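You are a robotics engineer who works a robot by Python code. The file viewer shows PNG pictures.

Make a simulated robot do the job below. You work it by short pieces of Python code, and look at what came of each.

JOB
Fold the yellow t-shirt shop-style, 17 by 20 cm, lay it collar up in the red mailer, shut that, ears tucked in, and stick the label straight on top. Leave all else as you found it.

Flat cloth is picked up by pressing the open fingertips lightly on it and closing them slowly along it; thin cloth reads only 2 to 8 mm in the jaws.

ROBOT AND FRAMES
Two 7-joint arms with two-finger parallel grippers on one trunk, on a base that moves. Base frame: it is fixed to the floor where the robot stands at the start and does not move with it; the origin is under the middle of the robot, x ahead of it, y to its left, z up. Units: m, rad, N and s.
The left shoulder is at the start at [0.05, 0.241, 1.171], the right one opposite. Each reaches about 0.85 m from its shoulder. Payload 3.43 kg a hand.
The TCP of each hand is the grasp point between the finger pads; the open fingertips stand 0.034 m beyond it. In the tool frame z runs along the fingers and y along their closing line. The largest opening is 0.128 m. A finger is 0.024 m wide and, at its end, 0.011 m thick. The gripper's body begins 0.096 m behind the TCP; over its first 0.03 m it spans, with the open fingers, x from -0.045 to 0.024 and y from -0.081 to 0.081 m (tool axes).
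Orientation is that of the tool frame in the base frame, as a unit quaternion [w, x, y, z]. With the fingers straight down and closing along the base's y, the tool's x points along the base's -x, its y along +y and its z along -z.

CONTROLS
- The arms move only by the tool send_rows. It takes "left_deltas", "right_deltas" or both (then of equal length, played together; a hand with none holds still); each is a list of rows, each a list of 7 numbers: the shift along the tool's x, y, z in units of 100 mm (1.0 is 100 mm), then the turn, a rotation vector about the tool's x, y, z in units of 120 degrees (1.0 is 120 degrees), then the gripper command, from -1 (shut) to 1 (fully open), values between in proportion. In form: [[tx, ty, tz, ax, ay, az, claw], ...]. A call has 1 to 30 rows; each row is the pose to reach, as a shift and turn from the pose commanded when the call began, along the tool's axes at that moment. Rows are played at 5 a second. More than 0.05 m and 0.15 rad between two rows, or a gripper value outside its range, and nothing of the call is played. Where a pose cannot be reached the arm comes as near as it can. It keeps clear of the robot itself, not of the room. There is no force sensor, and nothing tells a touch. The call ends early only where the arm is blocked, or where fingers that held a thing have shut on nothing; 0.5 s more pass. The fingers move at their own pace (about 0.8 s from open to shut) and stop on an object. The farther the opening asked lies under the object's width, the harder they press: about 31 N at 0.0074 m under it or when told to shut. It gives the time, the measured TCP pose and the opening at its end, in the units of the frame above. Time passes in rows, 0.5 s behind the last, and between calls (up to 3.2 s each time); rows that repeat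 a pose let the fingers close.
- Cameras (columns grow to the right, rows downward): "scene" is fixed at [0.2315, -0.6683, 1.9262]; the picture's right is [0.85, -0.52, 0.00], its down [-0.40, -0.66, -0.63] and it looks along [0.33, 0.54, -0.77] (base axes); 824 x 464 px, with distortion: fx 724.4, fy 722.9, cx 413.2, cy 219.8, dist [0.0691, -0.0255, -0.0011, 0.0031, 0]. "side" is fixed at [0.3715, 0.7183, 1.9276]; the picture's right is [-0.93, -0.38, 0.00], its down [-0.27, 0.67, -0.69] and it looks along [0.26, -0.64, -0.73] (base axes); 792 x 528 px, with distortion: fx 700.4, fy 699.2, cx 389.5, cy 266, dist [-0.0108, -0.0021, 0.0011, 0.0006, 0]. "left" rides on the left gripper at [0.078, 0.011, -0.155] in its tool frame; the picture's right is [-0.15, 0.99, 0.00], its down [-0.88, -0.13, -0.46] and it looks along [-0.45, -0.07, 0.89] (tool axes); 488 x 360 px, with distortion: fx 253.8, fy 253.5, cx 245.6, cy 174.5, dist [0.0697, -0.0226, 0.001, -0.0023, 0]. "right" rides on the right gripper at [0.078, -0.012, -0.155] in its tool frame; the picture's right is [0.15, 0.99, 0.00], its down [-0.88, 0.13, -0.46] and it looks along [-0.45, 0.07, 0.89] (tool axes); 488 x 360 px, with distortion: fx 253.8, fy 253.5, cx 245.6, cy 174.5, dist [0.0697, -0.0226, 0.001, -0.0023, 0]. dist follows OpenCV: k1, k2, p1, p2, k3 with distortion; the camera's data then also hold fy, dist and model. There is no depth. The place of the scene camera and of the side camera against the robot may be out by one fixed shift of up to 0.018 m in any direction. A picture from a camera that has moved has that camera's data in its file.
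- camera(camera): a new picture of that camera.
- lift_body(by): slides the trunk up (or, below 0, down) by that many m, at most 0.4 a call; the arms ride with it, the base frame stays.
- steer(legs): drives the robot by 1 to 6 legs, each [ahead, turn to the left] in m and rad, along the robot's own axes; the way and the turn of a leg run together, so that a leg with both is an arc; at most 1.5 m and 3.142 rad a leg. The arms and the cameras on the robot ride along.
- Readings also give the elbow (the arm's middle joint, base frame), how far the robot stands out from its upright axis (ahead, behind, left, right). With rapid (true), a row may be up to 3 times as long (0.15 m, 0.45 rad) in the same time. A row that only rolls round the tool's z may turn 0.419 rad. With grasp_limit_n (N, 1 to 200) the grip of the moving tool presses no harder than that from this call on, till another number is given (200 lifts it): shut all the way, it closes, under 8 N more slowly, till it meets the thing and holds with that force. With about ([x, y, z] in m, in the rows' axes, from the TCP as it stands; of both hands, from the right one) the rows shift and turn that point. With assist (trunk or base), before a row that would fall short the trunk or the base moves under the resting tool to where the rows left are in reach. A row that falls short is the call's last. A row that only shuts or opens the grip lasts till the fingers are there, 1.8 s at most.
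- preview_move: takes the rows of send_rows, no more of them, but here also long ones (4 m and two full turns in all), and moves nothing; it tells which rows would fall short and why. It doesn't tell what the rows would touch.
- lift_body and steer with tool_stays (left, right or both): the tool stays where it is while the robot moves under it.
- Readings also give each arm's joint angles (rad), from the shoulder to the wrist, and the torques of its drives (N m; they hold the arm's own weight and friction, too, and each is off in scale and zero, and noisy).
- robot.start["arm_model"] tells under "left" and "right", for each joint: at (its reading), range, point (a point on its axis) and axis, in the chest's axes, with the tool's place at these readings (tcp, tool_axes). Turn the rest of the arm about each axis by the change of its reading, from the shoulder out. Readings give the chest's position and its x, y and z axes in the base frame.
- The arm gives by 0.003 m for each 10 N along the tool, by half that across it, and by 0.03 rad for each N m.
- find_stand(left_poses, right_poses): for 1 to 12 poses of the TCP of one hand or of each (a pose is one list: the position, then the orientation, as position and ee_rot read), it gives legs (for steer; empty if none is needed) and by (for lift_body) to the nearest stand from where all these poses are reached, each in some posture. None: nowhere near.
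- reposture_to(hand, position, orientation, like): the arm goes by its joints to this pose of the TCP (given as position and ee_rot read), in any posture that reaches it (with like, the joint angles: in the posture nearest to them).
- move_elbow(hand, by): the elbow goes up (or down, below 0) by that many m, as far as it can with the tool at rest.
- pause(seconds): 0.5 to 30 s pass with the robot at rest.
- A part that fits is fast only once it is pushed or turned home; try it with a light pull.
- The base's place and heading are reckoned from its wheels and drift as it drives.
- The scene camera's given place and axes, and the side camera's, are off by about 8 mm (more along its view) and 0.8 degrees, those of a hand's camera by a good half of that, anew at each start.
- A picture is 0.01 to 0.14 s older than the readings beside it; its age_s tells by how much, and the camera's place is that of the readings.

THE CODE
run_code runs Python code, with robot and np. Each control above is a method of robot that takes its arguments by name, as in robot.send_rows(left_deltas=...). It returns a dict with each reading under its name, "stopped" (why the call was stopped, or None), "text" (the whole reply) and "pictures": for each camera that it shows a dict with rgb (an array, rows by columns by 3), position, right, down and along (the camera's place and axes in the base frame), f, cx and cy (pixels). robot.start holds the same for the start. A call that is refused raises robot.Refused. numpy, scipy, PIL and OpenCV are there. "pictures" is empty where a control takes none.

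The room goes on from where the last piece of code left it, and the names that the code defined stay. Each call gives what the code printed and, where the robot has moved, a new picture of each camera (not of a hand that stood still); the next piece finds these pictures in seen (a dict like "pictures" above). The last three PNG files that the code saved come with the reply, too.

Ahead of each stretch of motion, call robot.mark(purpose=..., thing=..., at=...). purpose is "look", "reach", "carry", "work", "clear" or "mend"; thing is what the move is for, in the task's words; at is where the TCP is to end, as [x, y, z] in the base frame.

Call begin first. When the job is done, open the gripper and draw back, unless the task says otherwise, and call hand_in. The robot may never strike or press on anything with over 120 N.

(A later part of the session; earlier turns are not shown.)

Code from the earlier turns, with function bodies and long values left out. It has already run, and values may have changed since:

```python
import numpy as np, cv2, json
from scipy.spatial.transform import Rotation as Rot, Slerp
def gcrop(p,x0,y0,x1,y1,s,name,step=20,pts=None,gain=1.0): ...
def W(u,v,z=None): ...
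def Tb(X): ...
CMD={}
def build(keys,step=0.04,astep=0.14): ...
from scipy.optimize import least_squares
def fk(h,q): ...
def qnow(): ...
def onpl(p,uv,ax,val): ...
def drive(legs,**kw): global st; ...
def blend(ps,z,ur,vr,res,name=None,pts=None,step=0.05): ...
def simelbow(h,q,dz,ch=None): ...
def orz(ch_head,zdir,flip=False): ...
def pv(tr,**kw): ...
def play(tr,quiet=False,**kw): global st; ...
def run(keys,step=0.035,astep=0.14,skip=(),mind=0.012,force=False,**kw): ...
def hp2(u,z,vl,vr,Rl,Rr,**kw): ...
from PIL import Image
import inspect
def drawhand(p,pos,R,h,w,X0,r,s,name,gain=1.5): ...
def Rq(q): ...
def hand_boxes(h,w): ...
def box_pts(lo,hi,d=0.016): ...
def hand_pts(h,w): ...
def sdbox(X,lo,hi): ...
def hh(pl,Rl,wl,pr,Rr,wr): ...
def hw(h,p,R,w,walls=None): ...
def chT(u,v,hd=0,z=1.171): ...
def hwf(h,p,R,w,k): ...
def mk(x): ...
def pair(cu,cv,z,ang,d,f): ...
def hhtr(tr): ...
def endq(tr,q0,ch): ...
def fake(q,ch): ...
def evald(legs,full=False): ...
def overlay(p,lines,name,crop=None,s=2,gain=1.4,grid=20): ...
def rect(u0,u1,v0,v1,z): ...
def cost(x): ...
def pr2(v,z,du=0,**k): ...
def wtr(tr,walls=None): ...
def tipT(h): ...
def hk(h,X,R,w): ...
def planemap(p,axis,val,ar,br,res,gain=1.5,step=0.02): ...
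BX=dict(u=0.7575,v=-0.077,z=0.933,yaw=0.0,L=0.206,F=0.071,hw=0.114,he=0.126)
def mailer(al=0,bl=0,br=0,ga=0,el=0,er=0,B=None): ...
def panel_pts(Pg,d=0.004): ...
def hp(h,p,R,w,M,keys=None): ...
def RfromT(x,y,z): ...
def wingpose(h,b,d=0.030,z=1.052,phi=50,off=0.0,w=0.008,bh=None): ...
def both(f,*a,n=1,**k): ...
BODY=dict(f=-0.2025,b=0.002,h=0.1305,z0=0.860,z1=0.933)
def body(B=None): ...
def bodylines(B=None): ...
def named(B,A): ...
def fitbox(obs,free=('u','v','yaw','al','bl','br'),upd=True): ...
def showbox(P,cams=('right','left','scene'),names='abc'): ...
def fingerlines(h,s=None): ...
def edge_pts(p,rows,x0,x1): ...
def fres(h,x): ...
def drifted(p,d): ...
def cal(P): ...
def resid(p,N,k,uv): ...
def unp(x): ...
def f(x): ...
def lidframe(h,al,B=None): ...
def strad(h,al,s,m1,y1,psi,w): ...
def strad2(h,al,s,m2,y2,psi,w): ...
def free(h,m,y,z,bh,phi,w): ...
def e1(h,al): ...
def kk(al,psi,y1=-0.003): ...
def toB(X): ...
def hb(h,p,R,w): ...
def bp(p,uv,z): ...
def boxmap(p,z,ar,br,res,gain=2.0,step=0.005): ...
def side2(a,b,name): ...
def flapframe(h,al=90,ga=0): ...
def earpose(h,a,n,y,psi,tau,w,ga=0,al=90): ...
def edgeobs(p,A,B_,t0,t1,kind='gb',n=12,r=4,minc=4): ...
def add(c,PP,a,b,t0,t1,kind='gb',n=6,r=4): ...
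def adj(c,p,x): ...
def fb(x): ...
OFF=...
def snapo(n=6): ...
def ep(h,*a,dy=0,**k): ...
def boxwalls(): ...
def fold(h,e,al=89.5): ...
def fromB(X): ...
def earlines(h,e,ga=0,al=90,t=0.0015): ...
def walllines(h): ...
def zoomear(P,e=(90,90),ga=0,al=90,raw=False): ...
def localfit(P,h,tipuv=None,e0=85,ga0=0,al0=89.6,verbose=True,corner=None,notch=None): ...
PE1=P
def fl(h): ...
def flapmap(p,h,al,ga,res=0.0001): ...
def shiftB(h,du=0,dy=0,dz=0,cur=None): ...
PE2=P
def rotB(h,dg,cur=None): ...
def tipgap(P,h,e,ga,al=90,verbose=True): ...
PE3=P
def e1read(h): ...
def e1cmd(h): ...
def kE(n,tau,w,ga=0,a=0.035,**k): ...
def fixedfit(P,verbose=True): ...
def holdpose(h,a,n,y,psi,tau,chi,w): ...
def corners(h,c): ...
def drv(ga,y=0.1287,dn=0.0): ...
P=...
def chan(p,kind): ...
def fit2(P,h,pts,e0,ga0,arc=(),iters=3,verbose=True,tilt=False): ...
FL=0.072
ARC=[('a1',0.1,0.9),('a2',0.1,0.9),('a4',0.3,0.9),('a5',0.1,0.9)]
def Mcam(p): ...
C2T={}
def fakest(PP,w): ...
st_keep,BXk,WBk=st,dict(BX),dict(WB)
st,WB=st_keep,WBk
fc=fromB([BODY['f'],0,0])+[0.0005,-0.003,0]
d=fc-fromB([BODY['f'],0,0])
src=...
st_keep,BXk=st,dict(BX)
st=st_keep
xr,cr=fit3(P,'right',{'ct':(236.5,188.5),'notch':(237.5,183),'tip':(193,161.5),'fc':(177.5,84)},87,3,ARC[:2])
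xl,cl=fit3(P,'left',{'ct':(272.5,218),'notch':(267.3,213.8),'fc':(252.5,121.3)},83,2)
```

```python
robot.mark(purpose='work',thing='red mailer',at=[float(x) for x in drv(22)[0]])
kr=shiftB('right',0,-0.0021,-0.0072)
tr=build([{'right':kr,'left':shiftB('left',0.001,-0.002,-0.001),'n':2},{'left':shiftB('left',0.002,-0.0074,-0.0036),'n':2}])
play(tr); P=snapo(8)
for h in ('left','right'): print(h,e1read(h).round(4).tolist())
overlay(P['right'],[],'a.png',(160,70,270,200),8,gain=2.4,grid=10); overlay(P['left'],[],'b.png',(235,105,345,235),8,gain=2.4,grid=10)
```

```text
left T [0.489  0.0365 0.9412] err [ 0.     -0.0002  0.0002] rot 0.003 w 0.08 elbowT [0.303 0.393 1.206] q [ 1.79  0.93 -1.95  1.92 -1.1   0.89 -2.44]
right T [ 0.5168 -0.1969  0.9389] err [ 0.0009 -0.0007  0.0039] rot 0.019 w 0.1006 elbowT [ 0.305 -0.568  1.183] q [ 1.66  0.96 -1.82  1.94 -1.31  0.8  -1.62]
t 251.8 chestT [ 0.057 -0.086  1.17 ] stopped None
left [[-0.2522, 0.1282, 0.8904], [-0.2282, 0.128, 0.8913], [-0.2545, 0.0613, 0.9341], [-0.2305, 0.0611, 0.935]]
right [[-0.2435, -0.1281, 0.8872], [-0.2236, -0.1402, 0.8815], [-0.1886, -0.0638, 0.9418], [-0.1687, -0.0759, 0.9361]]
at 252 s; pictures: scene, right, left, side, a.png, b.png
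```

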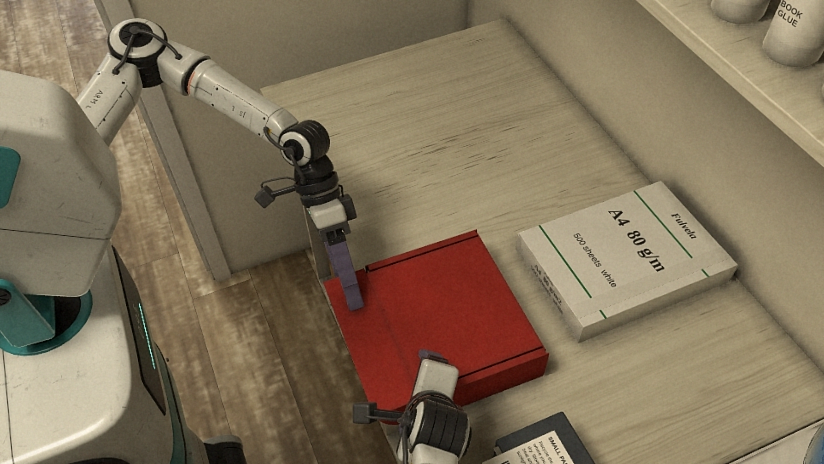

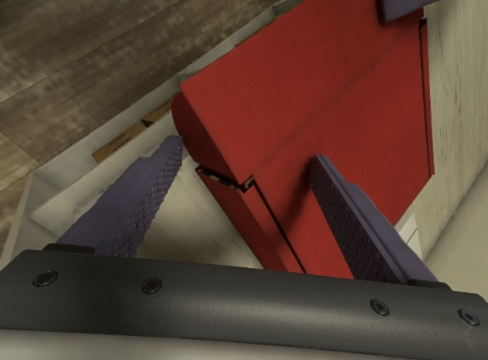

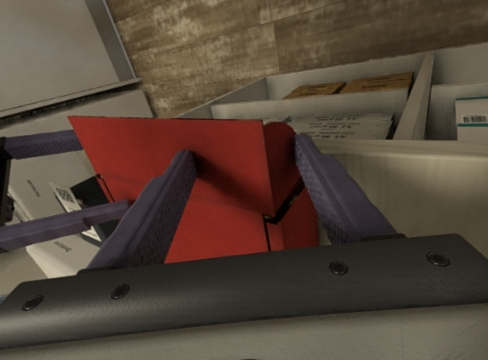

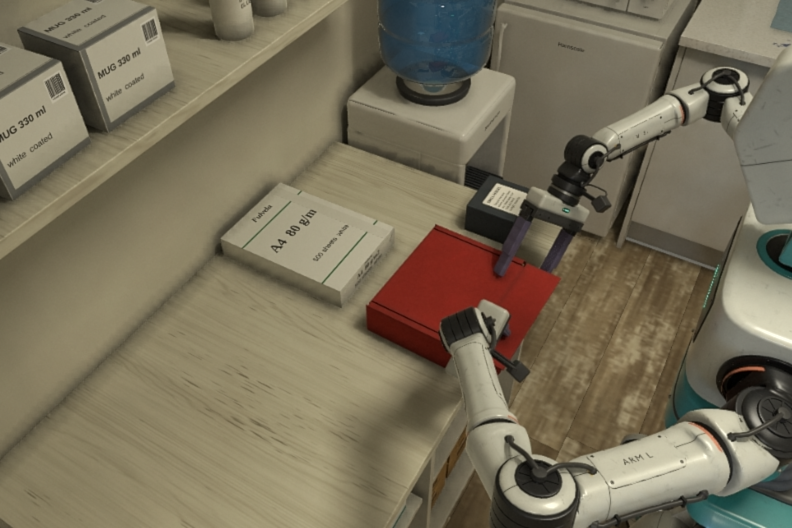

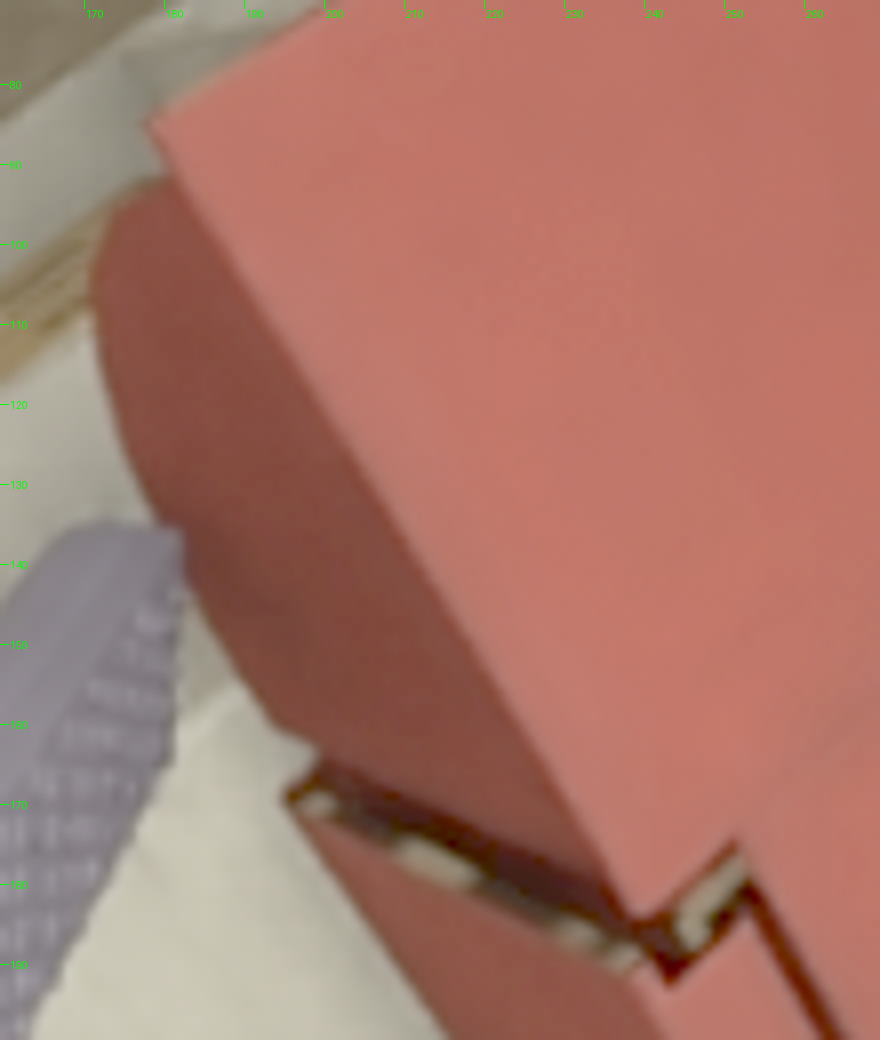

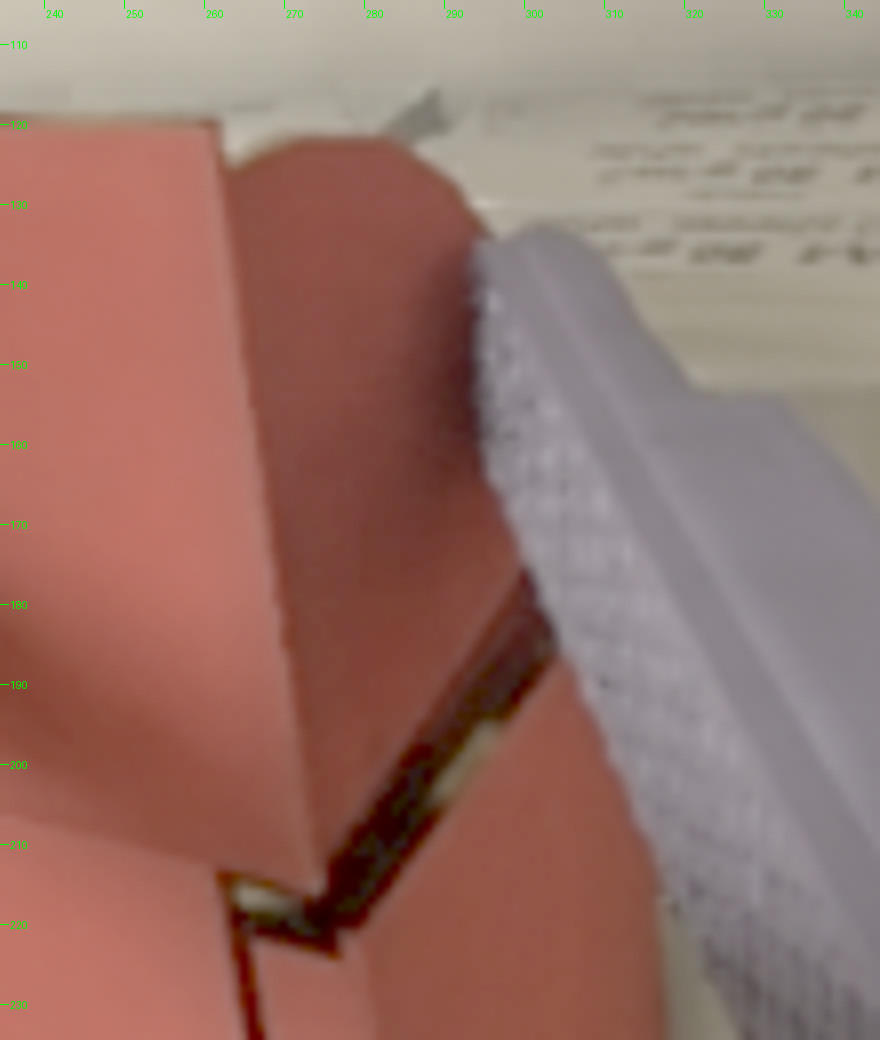

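```python
PE6=P
xr,cr=fit3(P,'right',{'ct':(237.3,190.5),'notch':(239,184.7),'tip':(194.5,160.7),'fc':(177.8,85)},89,2,ARC[:2])
xl,cl=fit3(P,'left',{'ct':(279.8,220.5),'notch':(274.8,216.8),'fc':(262,120.3)},90,2)
overlay(cr,earlines('right',xr[6],xr[5],xr[4])+walllines('right'),'a.png',(160,70,270,200),8,gain=2.4,grid=10); overlay(cl,earlines('left',xl[6],xl[5],xl[4])+walllines('left'),'b.png',(235,105,345,235),8,gain=2.4,grid=10)
```

```text
right shift mm [-0.7  0.   0. ] dyaw -0.0020 al 89.66 ga 1.8 e 89.9 tilt 0.0 | tip inside 3.20, before wall 7.8 | E1 inside [  1.62 -10.54] med 0.31 40
left shift mm [ 0.3 -1.2  0. ] dyaw 0.0011 al 89.76 ga 1.2 e 90.0 tilt 0.0 | tip inside 3.30, before wall 8.4 | E1 inside [2.66 2.85] med 0.27 24
at 252 s; pictures: a.png, b.png
```

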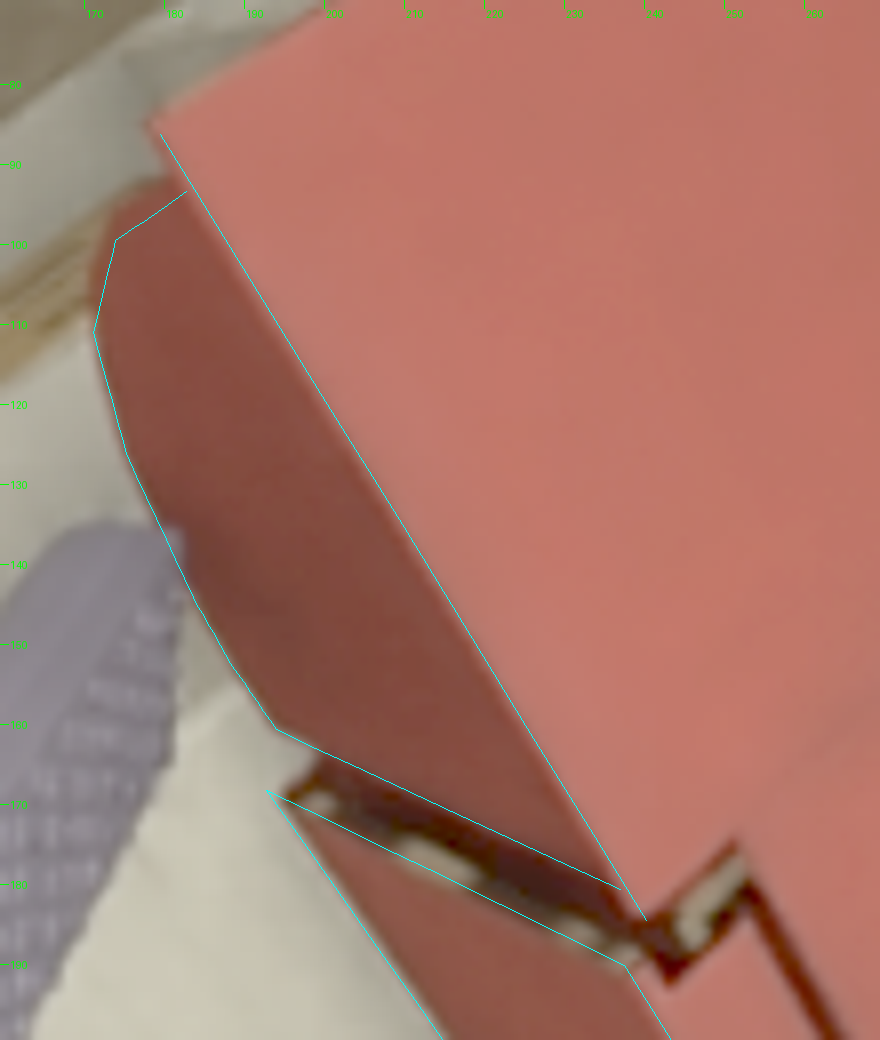

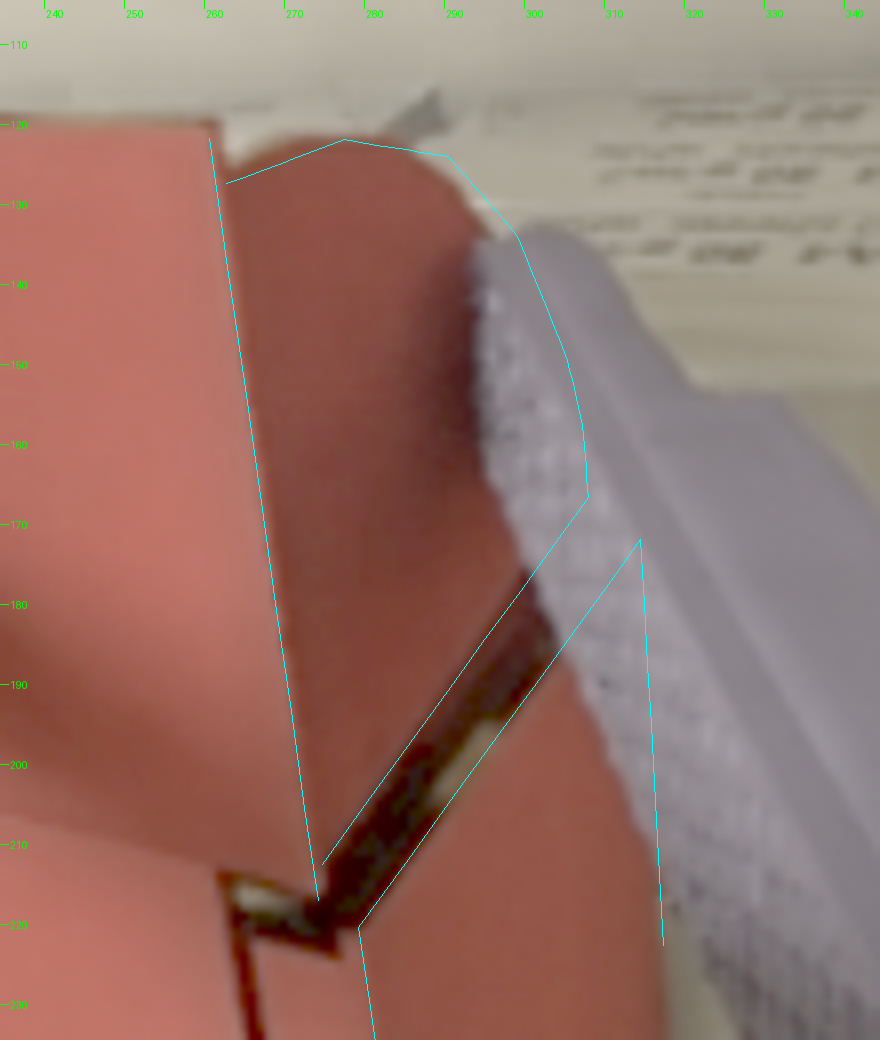

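```python
c1=shiftB('left',0,0.0012,0)
tr=build([{'left':rotB('left',3,c1)},{'left':rotB('left',7,c1),'n':2}])
play(tr); P=snapo(8); fixedfit(P)
for h in ('left','right'): print(h,e1read(h).round(4).tolist())
overlay(P['right'],[],'a.png',(160,70,270,200),8,gain=2.4,grid=10); overlay(P['left'],[],'b.png',(235,105,345,235),8,gain=2.4,grid=10)
```

```text
left T [0.4886 0.0376 0.938 ] err [ 0.0004 -0.0004  0.0016] rot 0.004 w 0.0802 elbowT [0.291 0.403 1.205] q [ 1.8   0.98 -1.97  2.02 -1.25  0.78 -2.39]
right T [ 0.5168 -0.1969  0.9388] err [ 0.0009 -0.0007  0.0038] rot 0.022 w 0.1008 elbowT [ 0.304 -0.568  1.183] q [ 1.66  0.96 -1.82  1.95 -1.31  0.8  -1.62]
t 252.9 chestT [ 0.057 -0.086  1.17 ] stopped None
u 0.7305 v -0.0822 yaw -0.0383 tip -0.76 deg med 0.43 52
left [[-0.2463, 0.1292, 0.8862], [-0.2226, 0.1289, 0.8901], [-0.2542, 0.0623, 0.9296], [-0.2305, 0.062, 0.9335]]
right [[-0.2434, -0.128, 0.887], [-0.2235, -0.1402, 0.8813], [-0.1885, -0.0637, 0.9419], [-0.1686, -0.0759, 0.9362]]
at 253 s; pictures: scene, left, side, a.png, b.png
```

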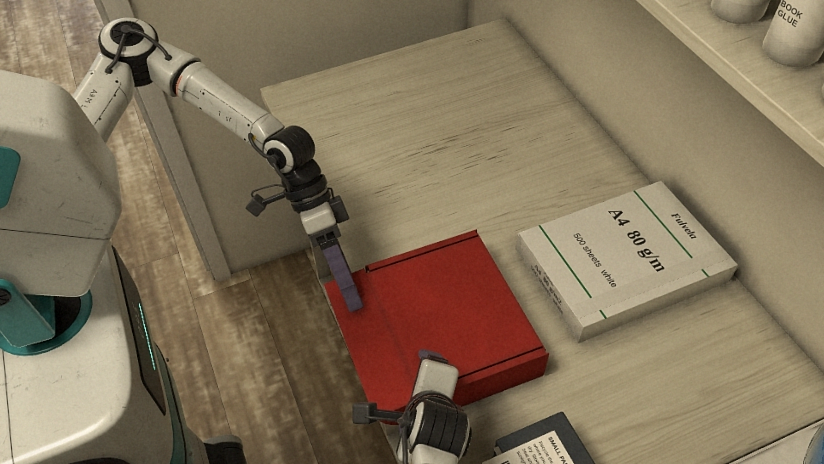

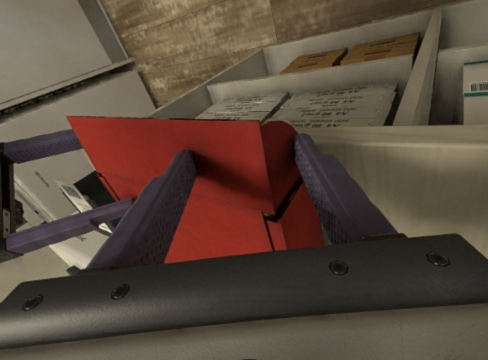

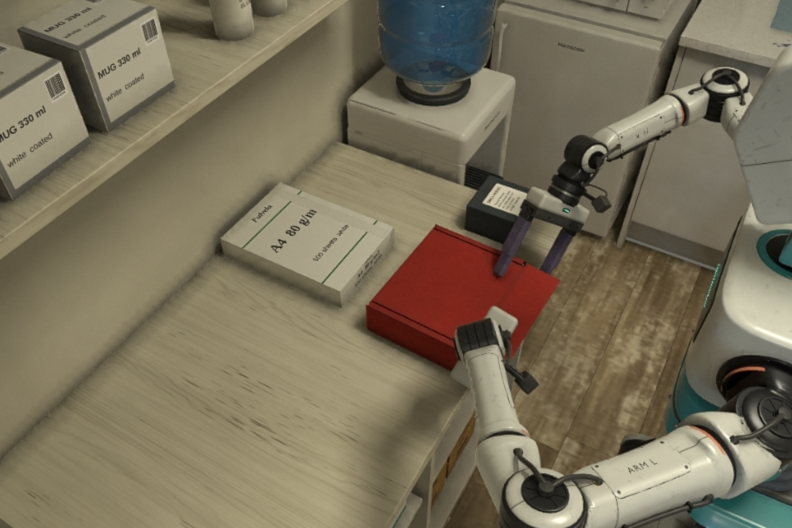

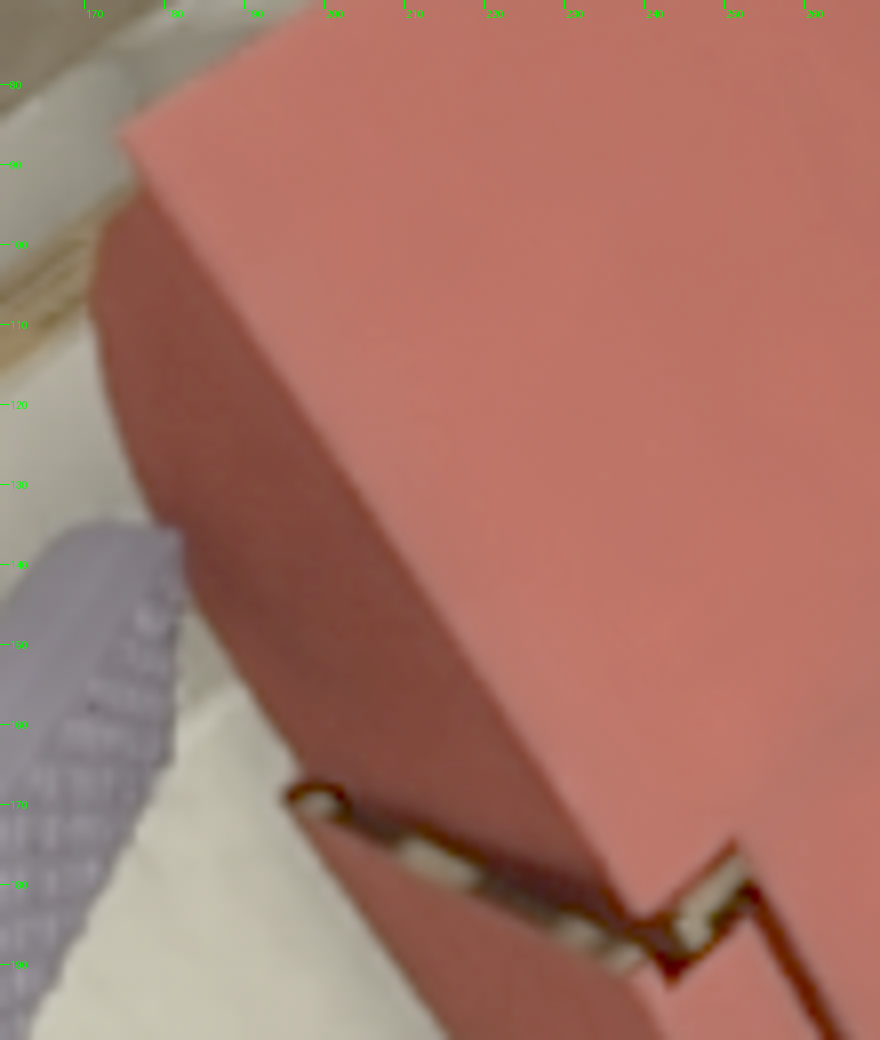

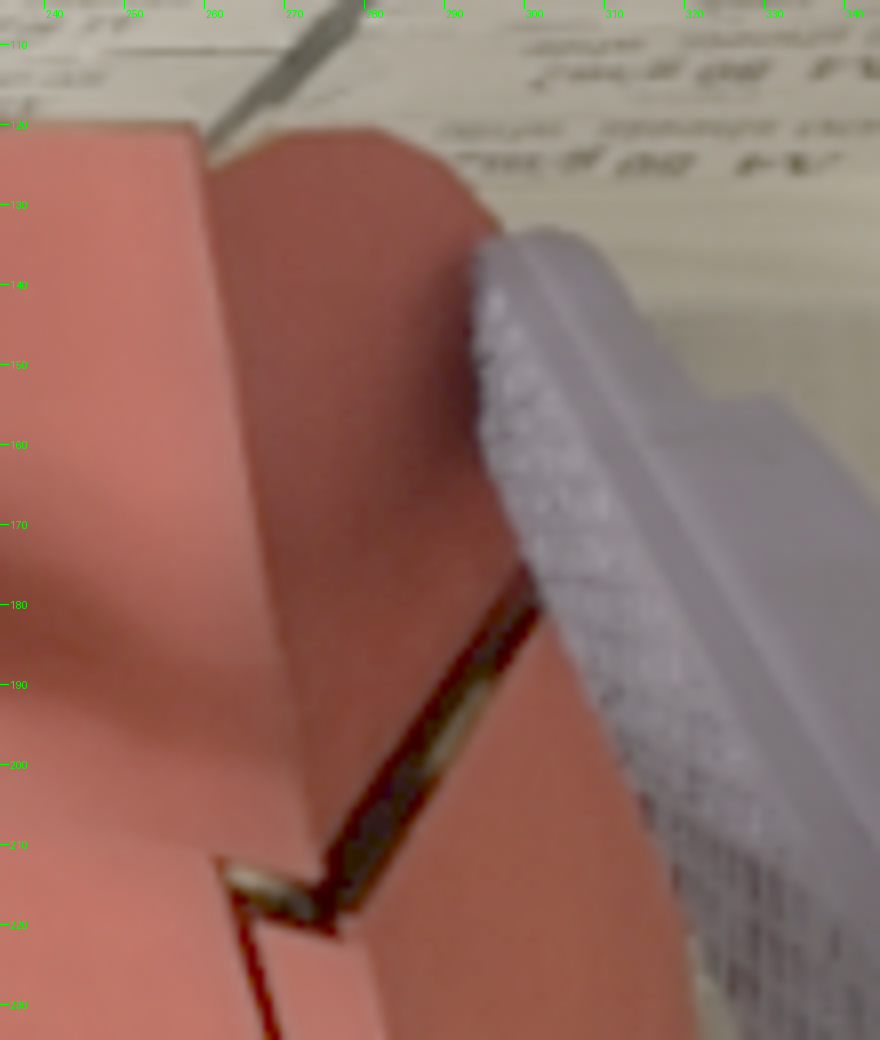

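```python
import inspect
P=snapo(8)
gcrop(P['right'],150,110,290,230,7,'a.png',10,gain=1.5)
gcrop(P['left'],200,100,340,260,6,'b.png',10,gain=1.5)
im=Image.new('RGB',(976*2,720)); 
for i,c in enumerate(('left','right')): im.paste(Image.fromarray((255*(np.clip(P[c]['rgb'],0,255)/255.)**(1/1.4)).astype(np.uint8)).resize((976,720),Image.BICUBIC),(976*i,0))
im.save('c.png')
print(e1read('left'),e1read('right'))
```

```text
[[-0.2463  0.1292  0.8862]
 [-0.2226  0.1289  0.8901]
 [-0.2542  0.0623  0.9296]
 [-0.2305  0.062   0.9335]] [[-0.2434 -0.128   0.887 ]
 [-0.2235 -0.1402  0.8813]
 [-0.1885 -0.0637  0.9419]
 [-0.1686 -0.0759  0.9362]]
at 253 s; pictures: a.png, b.png, c.png
```

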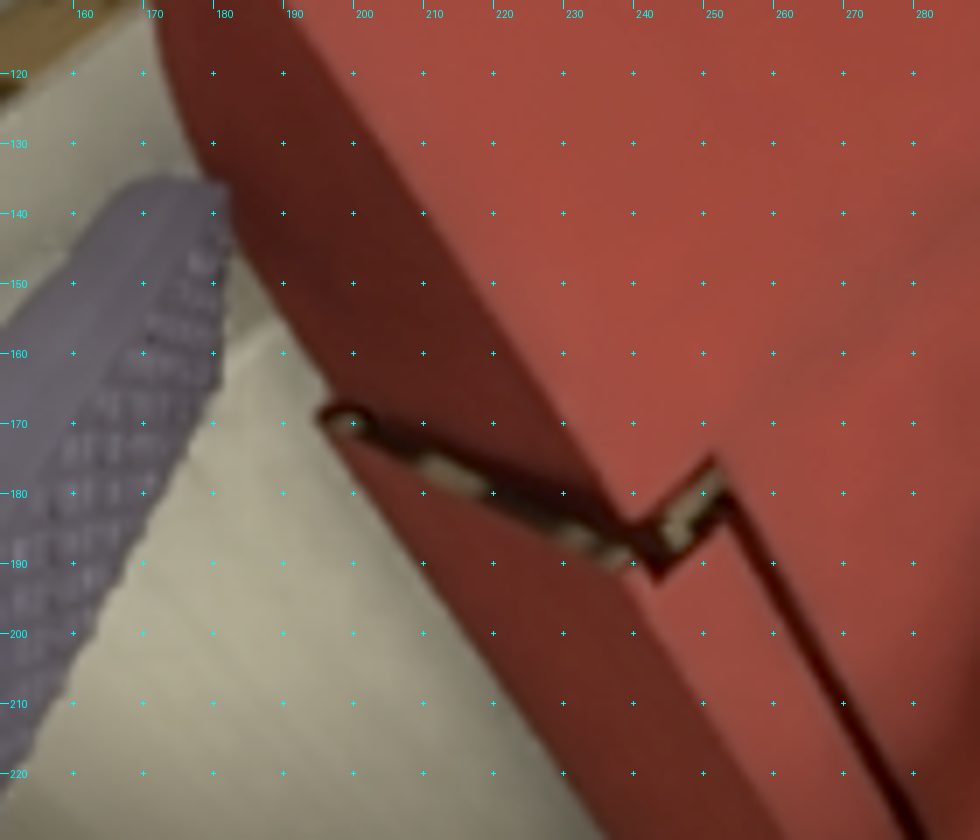

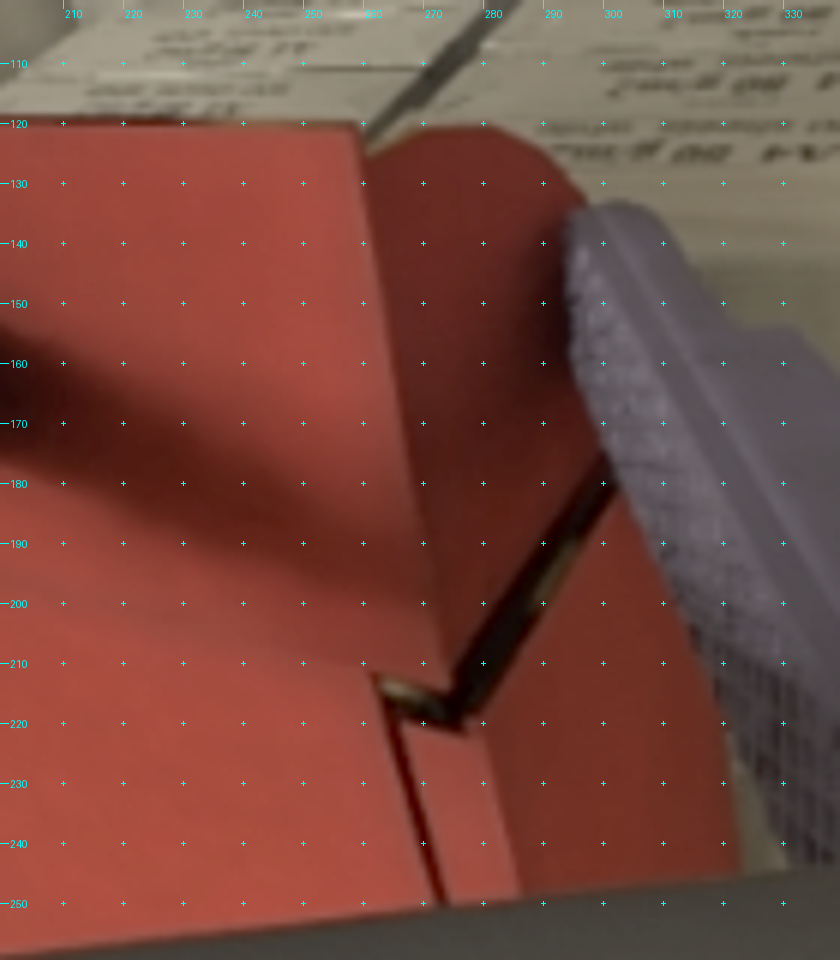

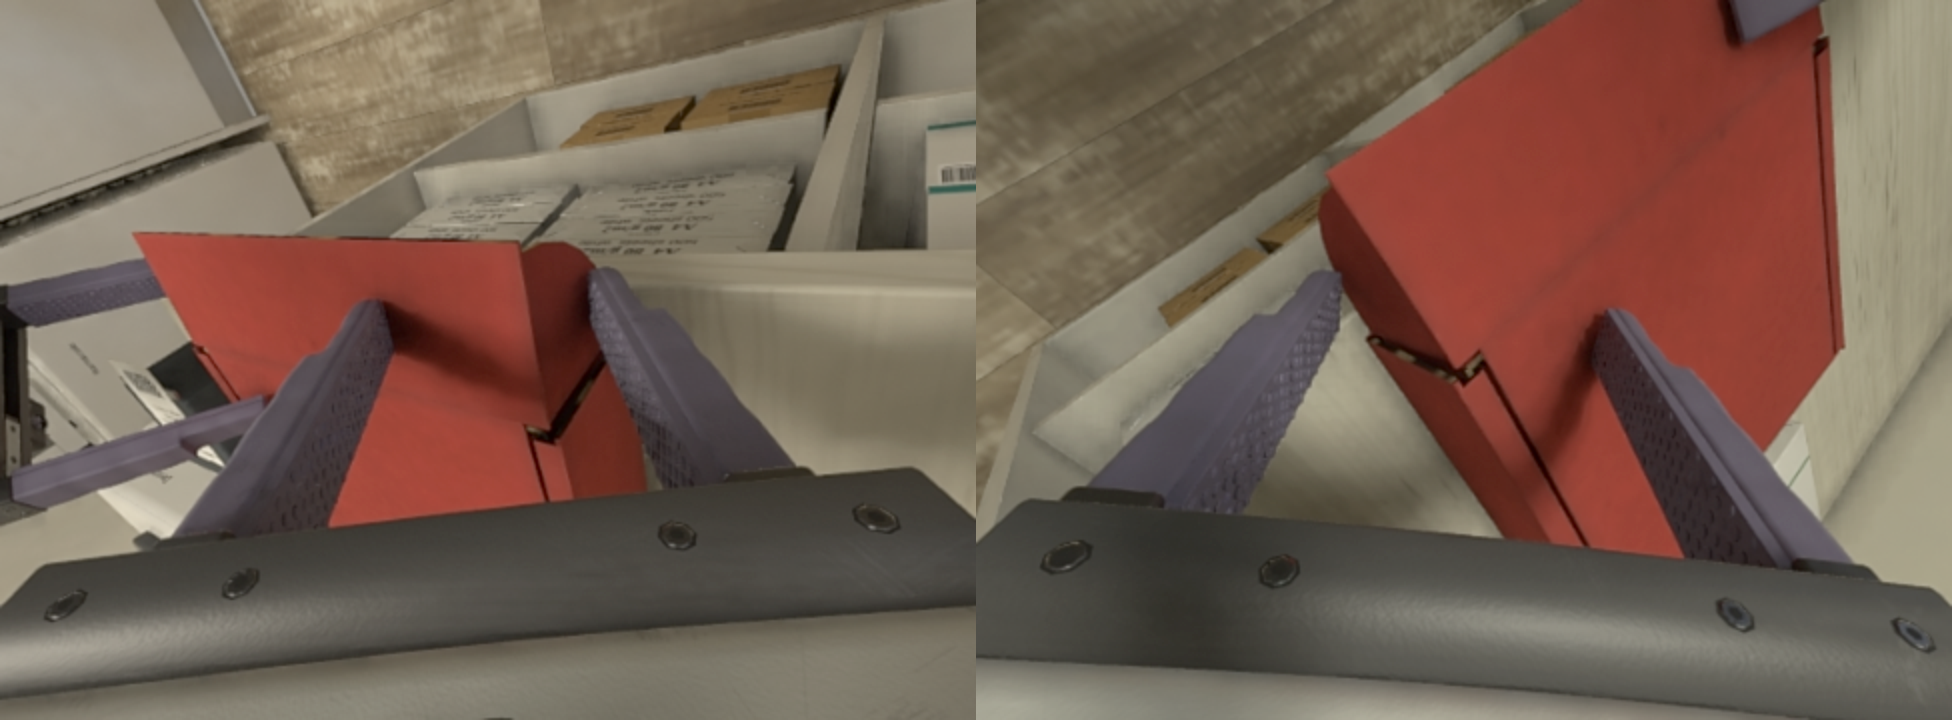

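```python
try:
    r=fit3(P,'left',{'ct':(279.5,218.5),'notch':(274.8,215),'fc':(259,120.5)},90,7)
    print(r)
except Exception as e: print('L',repr(e))
try:
    r=fit3(P,'right',{'ct':(237.3,190.5),'notch':(239,184.7),'fc':(174.3,86.5),'tip':(197.5,166)},90,7)
    print(r)
except Exception as e: print('R',repr(e))
gcrop(P['right'],180,150,260,205,14,'a.png',5,gain=2.0)
gcrop(P['left'],255,165,315,230,14,'b.png',5,gain=2.0)
```

```text
left shift mm [-0.1 -0.9 -0. ] dyaw 0.0004 al 89.80 ga 6.2 e 90.0 tilt 0.0 | tip inside 3.30, before wall 2.6 | E1 inside [1.29 1.58] med 0.27 26
(array([-0.0001, -0.0009, -0.    ,  0.0004, 89.7976,  6.1535, 90.    ,
        0.    ]), {'position': array([0.4145, 0.0819, 1.0427]), 'right': array([ 0.3765,  0.7726, -0.5112]), 'down': array([ 0.8089, -0.0051,  0.588 ]), 'along': array([ 0.4517, -0.6349, -0.6268]), 'f': 253.8, 'cx': 245.6, 'cy': 174.5, 'fy': 253.5, 'dist': array([ 0.0697, -0.0226,  0.001 , -0.0023,  0.    ]), 'model': 'radial', 'age_s': 0.034, 'rgb': array([[[128, 119, 102],
        [128, 119, 101],
        [127, 118, 101],
        ...,
        [113, 105,  87],
        [113, 105,  86],
        [112, 103,  85]],

       [[128, 120, 102],
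        [128, 119, 102],
        [128, 119, 102],
        ...,
        [113, 105,  87],
        [112, 103,  86],
        [113, 104,  86]],

       [[128, 120, 103],
        [128, 119, 102],
        [128, 120, 103],
        ...,
        [113, 105,  86],
        [113, 104,  86],
        [113, 104,  86]],

       ...,

       [[ 84,  78,  65],
        [ 84,  78,  66],
        [ 84,  78,  65],
        ...,
        [ 87,  82,  67],
        [ 87,  81,  67],
        [ 87,  81,  67]],

       [[ 87,  82,  68],
        [ 87,  82,  68],
        [ 87,  82,  68],
        ...,
        [ 87,  82,  67],
        [ 88,  82,  68],
        [ 87,  82,  67]],

       [[ 90,  84,  71],
        [ 90,  85,  71],
        [ 90,  84,  70],
        ...,
        [ 87,  82,  68],
        [ 87,  82,  67],
        [ 86,  82,  67]]], shape=(360, 488, 3), dtype=uint8)})
right shift mm [-0.8 -0.   0. ] dyaw -0.0036 al 89.60 ga 6.8 e 89.8 tilt 0.0 | tip inside 3.05, before wall 2.1 | E1 inside [  1.67 -10.52] med 0.39 33
(array([-0.0008, -0.    ,  0.    , -0.0036, 89.5991,  6.7958, 89.7841,
        0.0002]), {'position': array([ 0.3878, -0.3027,  1.0684]), 'right': array([0.5354, 0.617 , 0.5767]), 'down': array([ 0.6239, -0.7492,  0.2223]), 'along': array([ 0.5693,  0.2408, -0.7861]), 'f': 253.8, 'cx': 245.6, 'cy': 174.5, 'fy': 253.5, 'dist': array([ 0.0697, -0.0226,  0.001 , -0.0023,  0.    ]), 'model': 'radial', 'age_s': 0.023, 'rgb': array([[[ 49,  43,  30],
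        [ 45,  38,  25],
        [ 44,  38,  25],
        ...,
        [130, 125,  98],
        [133, 127, 100],
        [134, 128, 101]],

       [[ 43,  36,  22],
        [ 44,  37,  24],
        [ 50,  43,  29],
        ...,
        [132, 126,  99],
        [134, 128, 101],
        [134, 129, 102]],

       [[ 52,  45,  31],
        [ 54,  46,  32],
        [ 54,  47,  33],
        ...,
        [132, 126, 100],
        [135, 129, 101],
        [135, 129, 102]],

       ...,

       [[142, 140, 122],
        [142, 140, 122],
        [142, 140, 122],
        ...,
        [ 62,  60,  54],
        [ 61,  59,  52],
        [ 61,  60,  53]],

       [[142, 141, 122],
        [143, 141, 123],
        [142, 140, 122],
        ...,
        [ 60,  59,  53],
        [ 60,  58,  52],
        [ 60,  59,  52]],

       [[143, 142, 124],
        [144, 142, 124],
        [142, 141, 122],
        ...,
        [ 58,  57,  51],
        [ 58,  57,  51],
        [ 58,  57,  51]]], shape=(360, 488, 3), dtype=uint8)})
at 253 s; pictures: a.png, b.png
```

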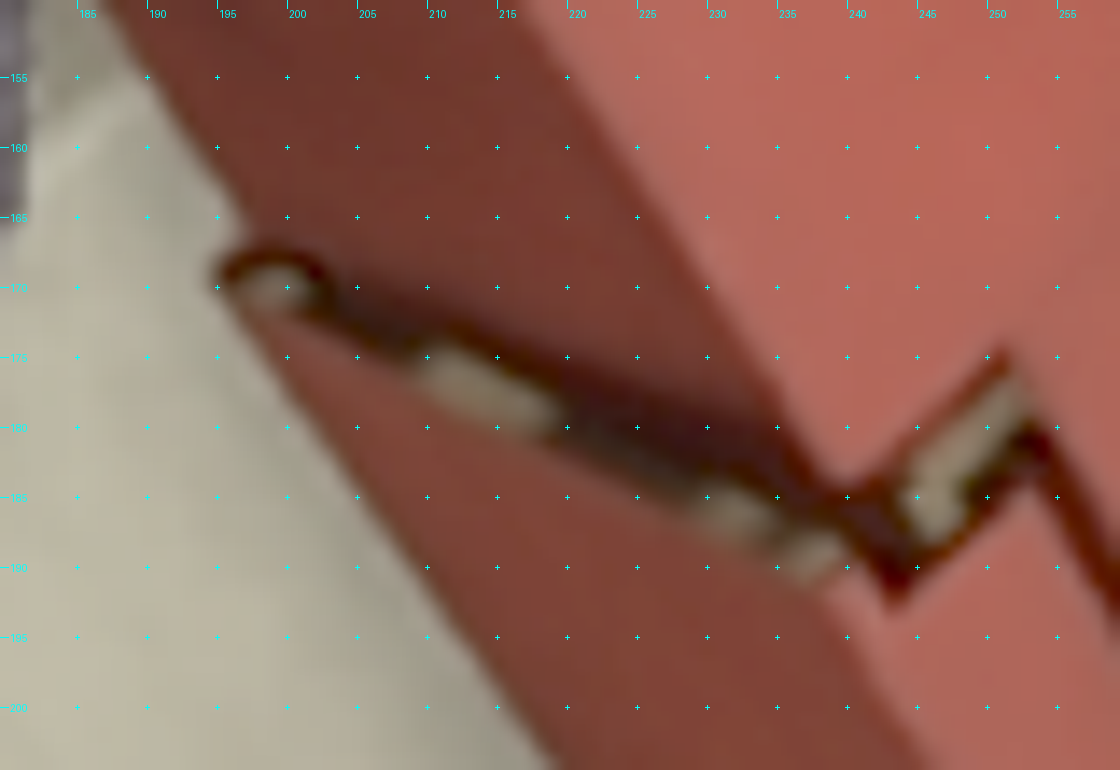

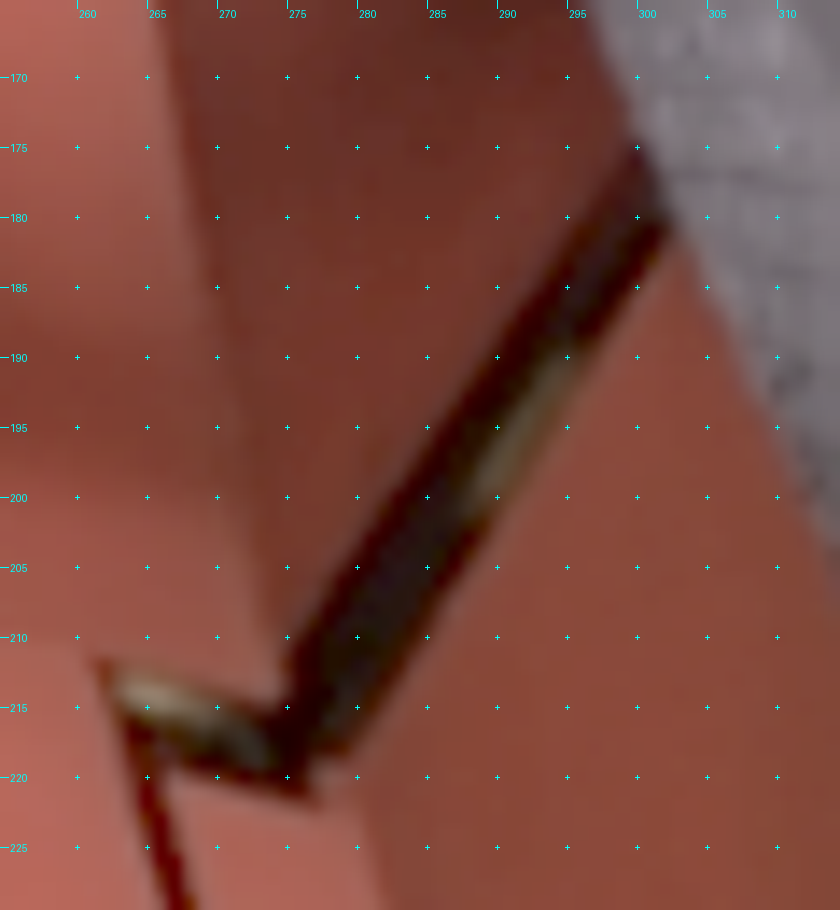

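```python
def leanR(dy,cur=None):
    p,R,w=cur or CMD['right']; c=W(*(fromB([-0.1686,-0.0759,0.9362])-OFF['right'])); ax=W(*(fromB([1,0,0])-fromB([0,0,0]))); Q=Rot.from_rotvec(ax*dy/0.049)
    return (c+Q.apply(p-c),Q*R,w)
r1=leanR(0.0004); l1=shiftB('left',0,-0.00015,0); l2=rotB('left',5,l1)
tr=build([{'left':l1,'right':r1,'n':2},{'left':l2,'right':r1,'n':4}])
robot.mark(purpose='work',thing='ears of the red mailer',at=list(map(float,l2[0])))
play(tr)
print(e1read('left'),e1read('right'))
P=snapo(8)
gcrop(P['right'],150,80,290,230,7,'a.png',10,gain=1.8)
gcrop(P['left'],220,100,340,260,6,'b.png',10,gain=1.8)
```

```text
left T [0.4879 0.0377 0.9354] err [-0.     -0.0001  0.0023] rot 0.009 w 0.0802 elbowT [0.282 0.409 1.203] q [ 1.8   1.01 -2.    2.08 -1.37  0.7  -2.34]
right T [ 0.5167 -0.1969  0.9383] err [ 0.0008 -0.0007  0.0037] rot 0.025 w 0.1008 elbowT [ 0.303 -0.569  1.182] q [ 1.66  0.96 -1.82  1.95 -1.31  0.79 -1.63]
t 254.4 chestT [ 0.057 -0.086  1.17 ] stopped None
[[-0.2429  0.129   0.8834]
 [-0.2196  0.1289  0.8892]
 [-0.2538  0.0622  0.9265]
 [-0.2305  0.0621  0.9323]] [[-0.2433 -0.1276  0.8863]
 [-0.2234 -0.1397  0.8806]
 [-0.1885 -0.0638  0.942 ]
 [-0.1686 -0.076   0.9362]]
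at 254 s; pictures: scene, left, side, a.png, b.png
```

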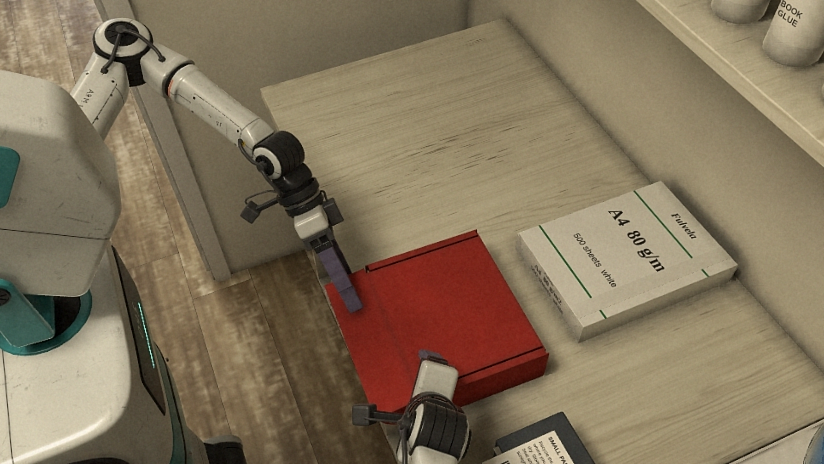

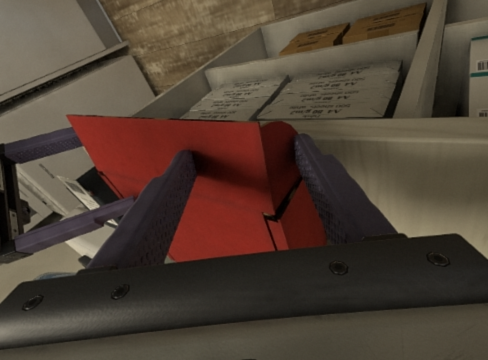

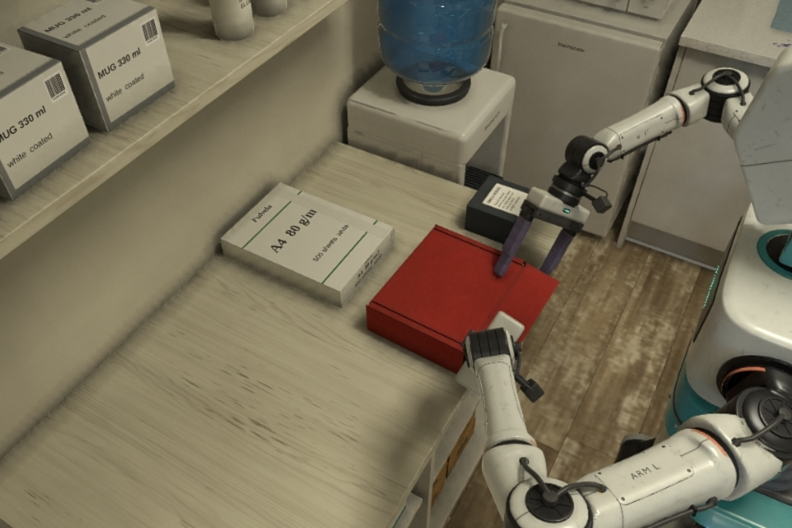

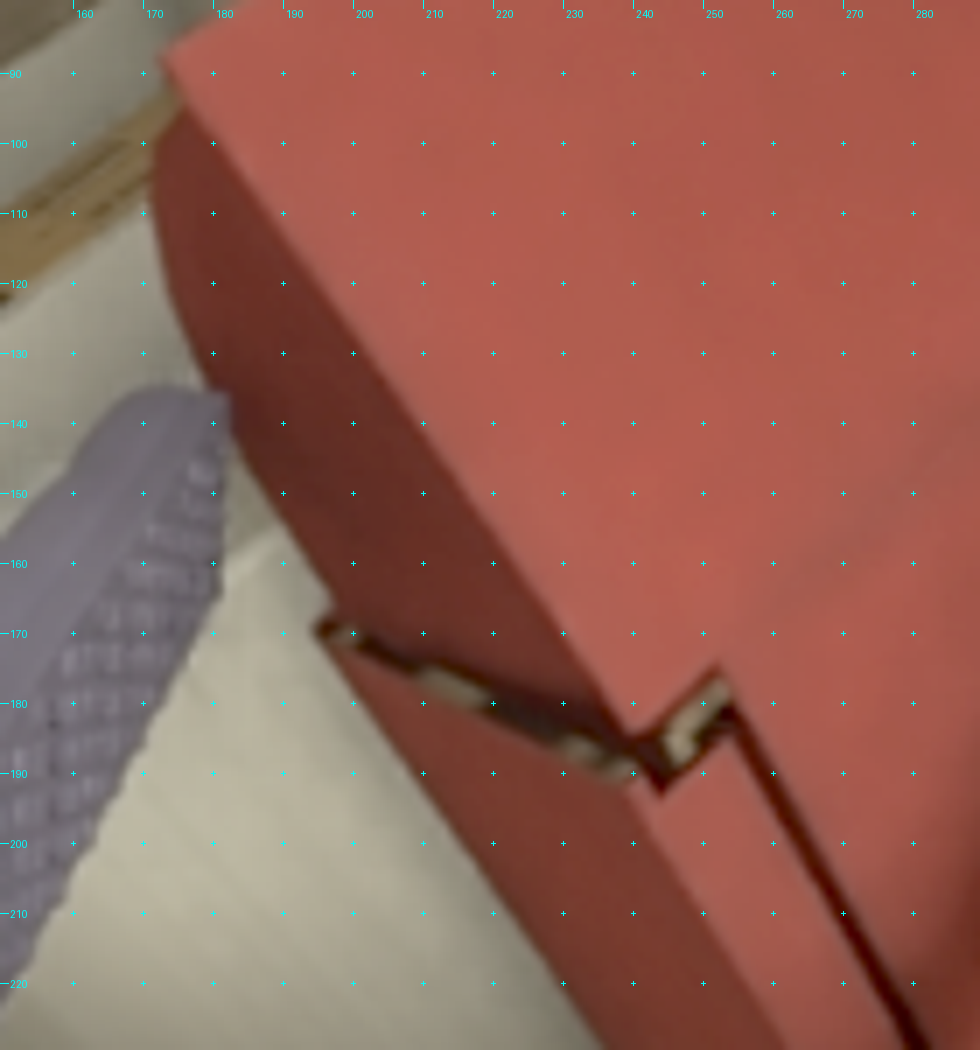

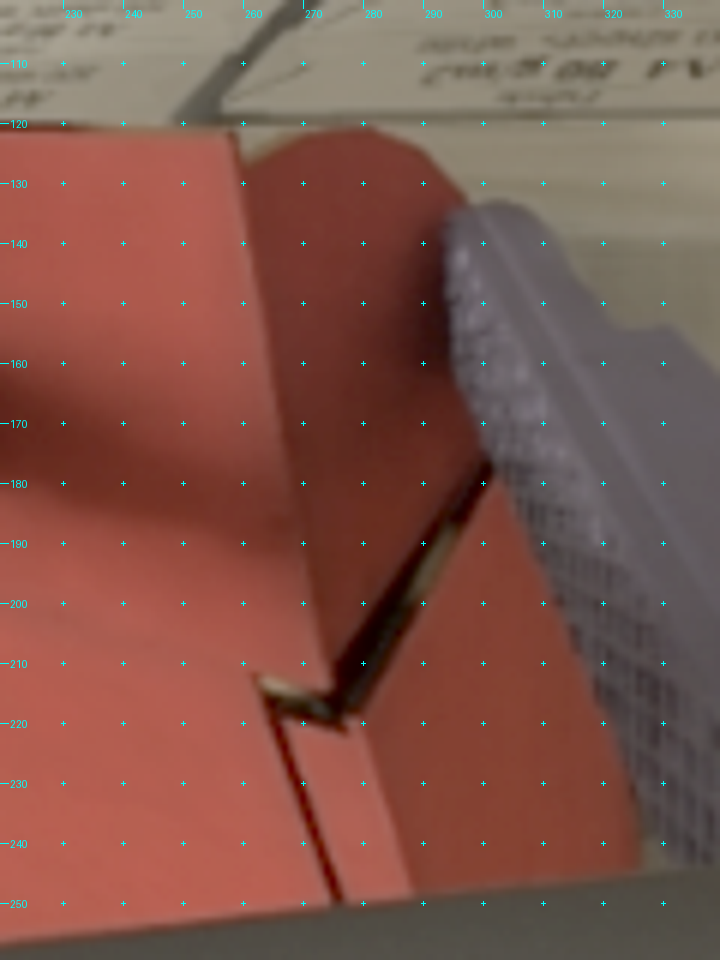

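```python
gcrop(P['right'],180,150,260,205,14,'a.png',5,gain=2.2)
gcrop(P['left'],255,165,315,230,14,'b.png',5,gain=2.2)
r=fit3(P,'left',{'ct':(279.7,218.0),'notch':(275.3,215),'fc':(258.5,121.5)},90,8)
r=fit3(P,'right',{'ct':(237.6,190.5),'notch':(239.3,184.9),'fc':(172.8,88),'tip':(198,167)},90,8)
print(st['left_joint_torques'] if 'left_joint_torques' in st else [k for k in st.keys()])
```

```text
left shift mm [-0.2 -0.8 -0. ] dyaw 0.0013 al 89.86 ga 9.6 e 90.0 tilt 0.0 | tip inside 3.30, before wall -1.5 | E1 inside [1.48 1.52] med 0.33 27
right shift mm [-0.8  0.1  0. ] dyaw -0.0107 al 89.64 ga 7.9 e 90.2 tilt 0.0 | tip inside 3.55, before wall 0.7 | E1 inside [ 2.6  -9.73] med 0.39 33
['stopped', 'text', 'time', 'left_position', 'left_ee_rot', 'left_grip_width', 'left_joint angles', 'left_joint torques', 'left_elbow', 'right_position', 'right_ee_rot', 'right_grip_width', 'right_joint angles', 'right_joint torques', 'right_elbow', "left joints allow a turn about the tool's z of", "right joints allow a turn about the tool's z of", 'trunk travel left (down, up)', 'robot x, y, heading', 'stands out', 'chest position', 'chest axes', 'pictures']
at 254 s; pictures: a.png, b.png
```

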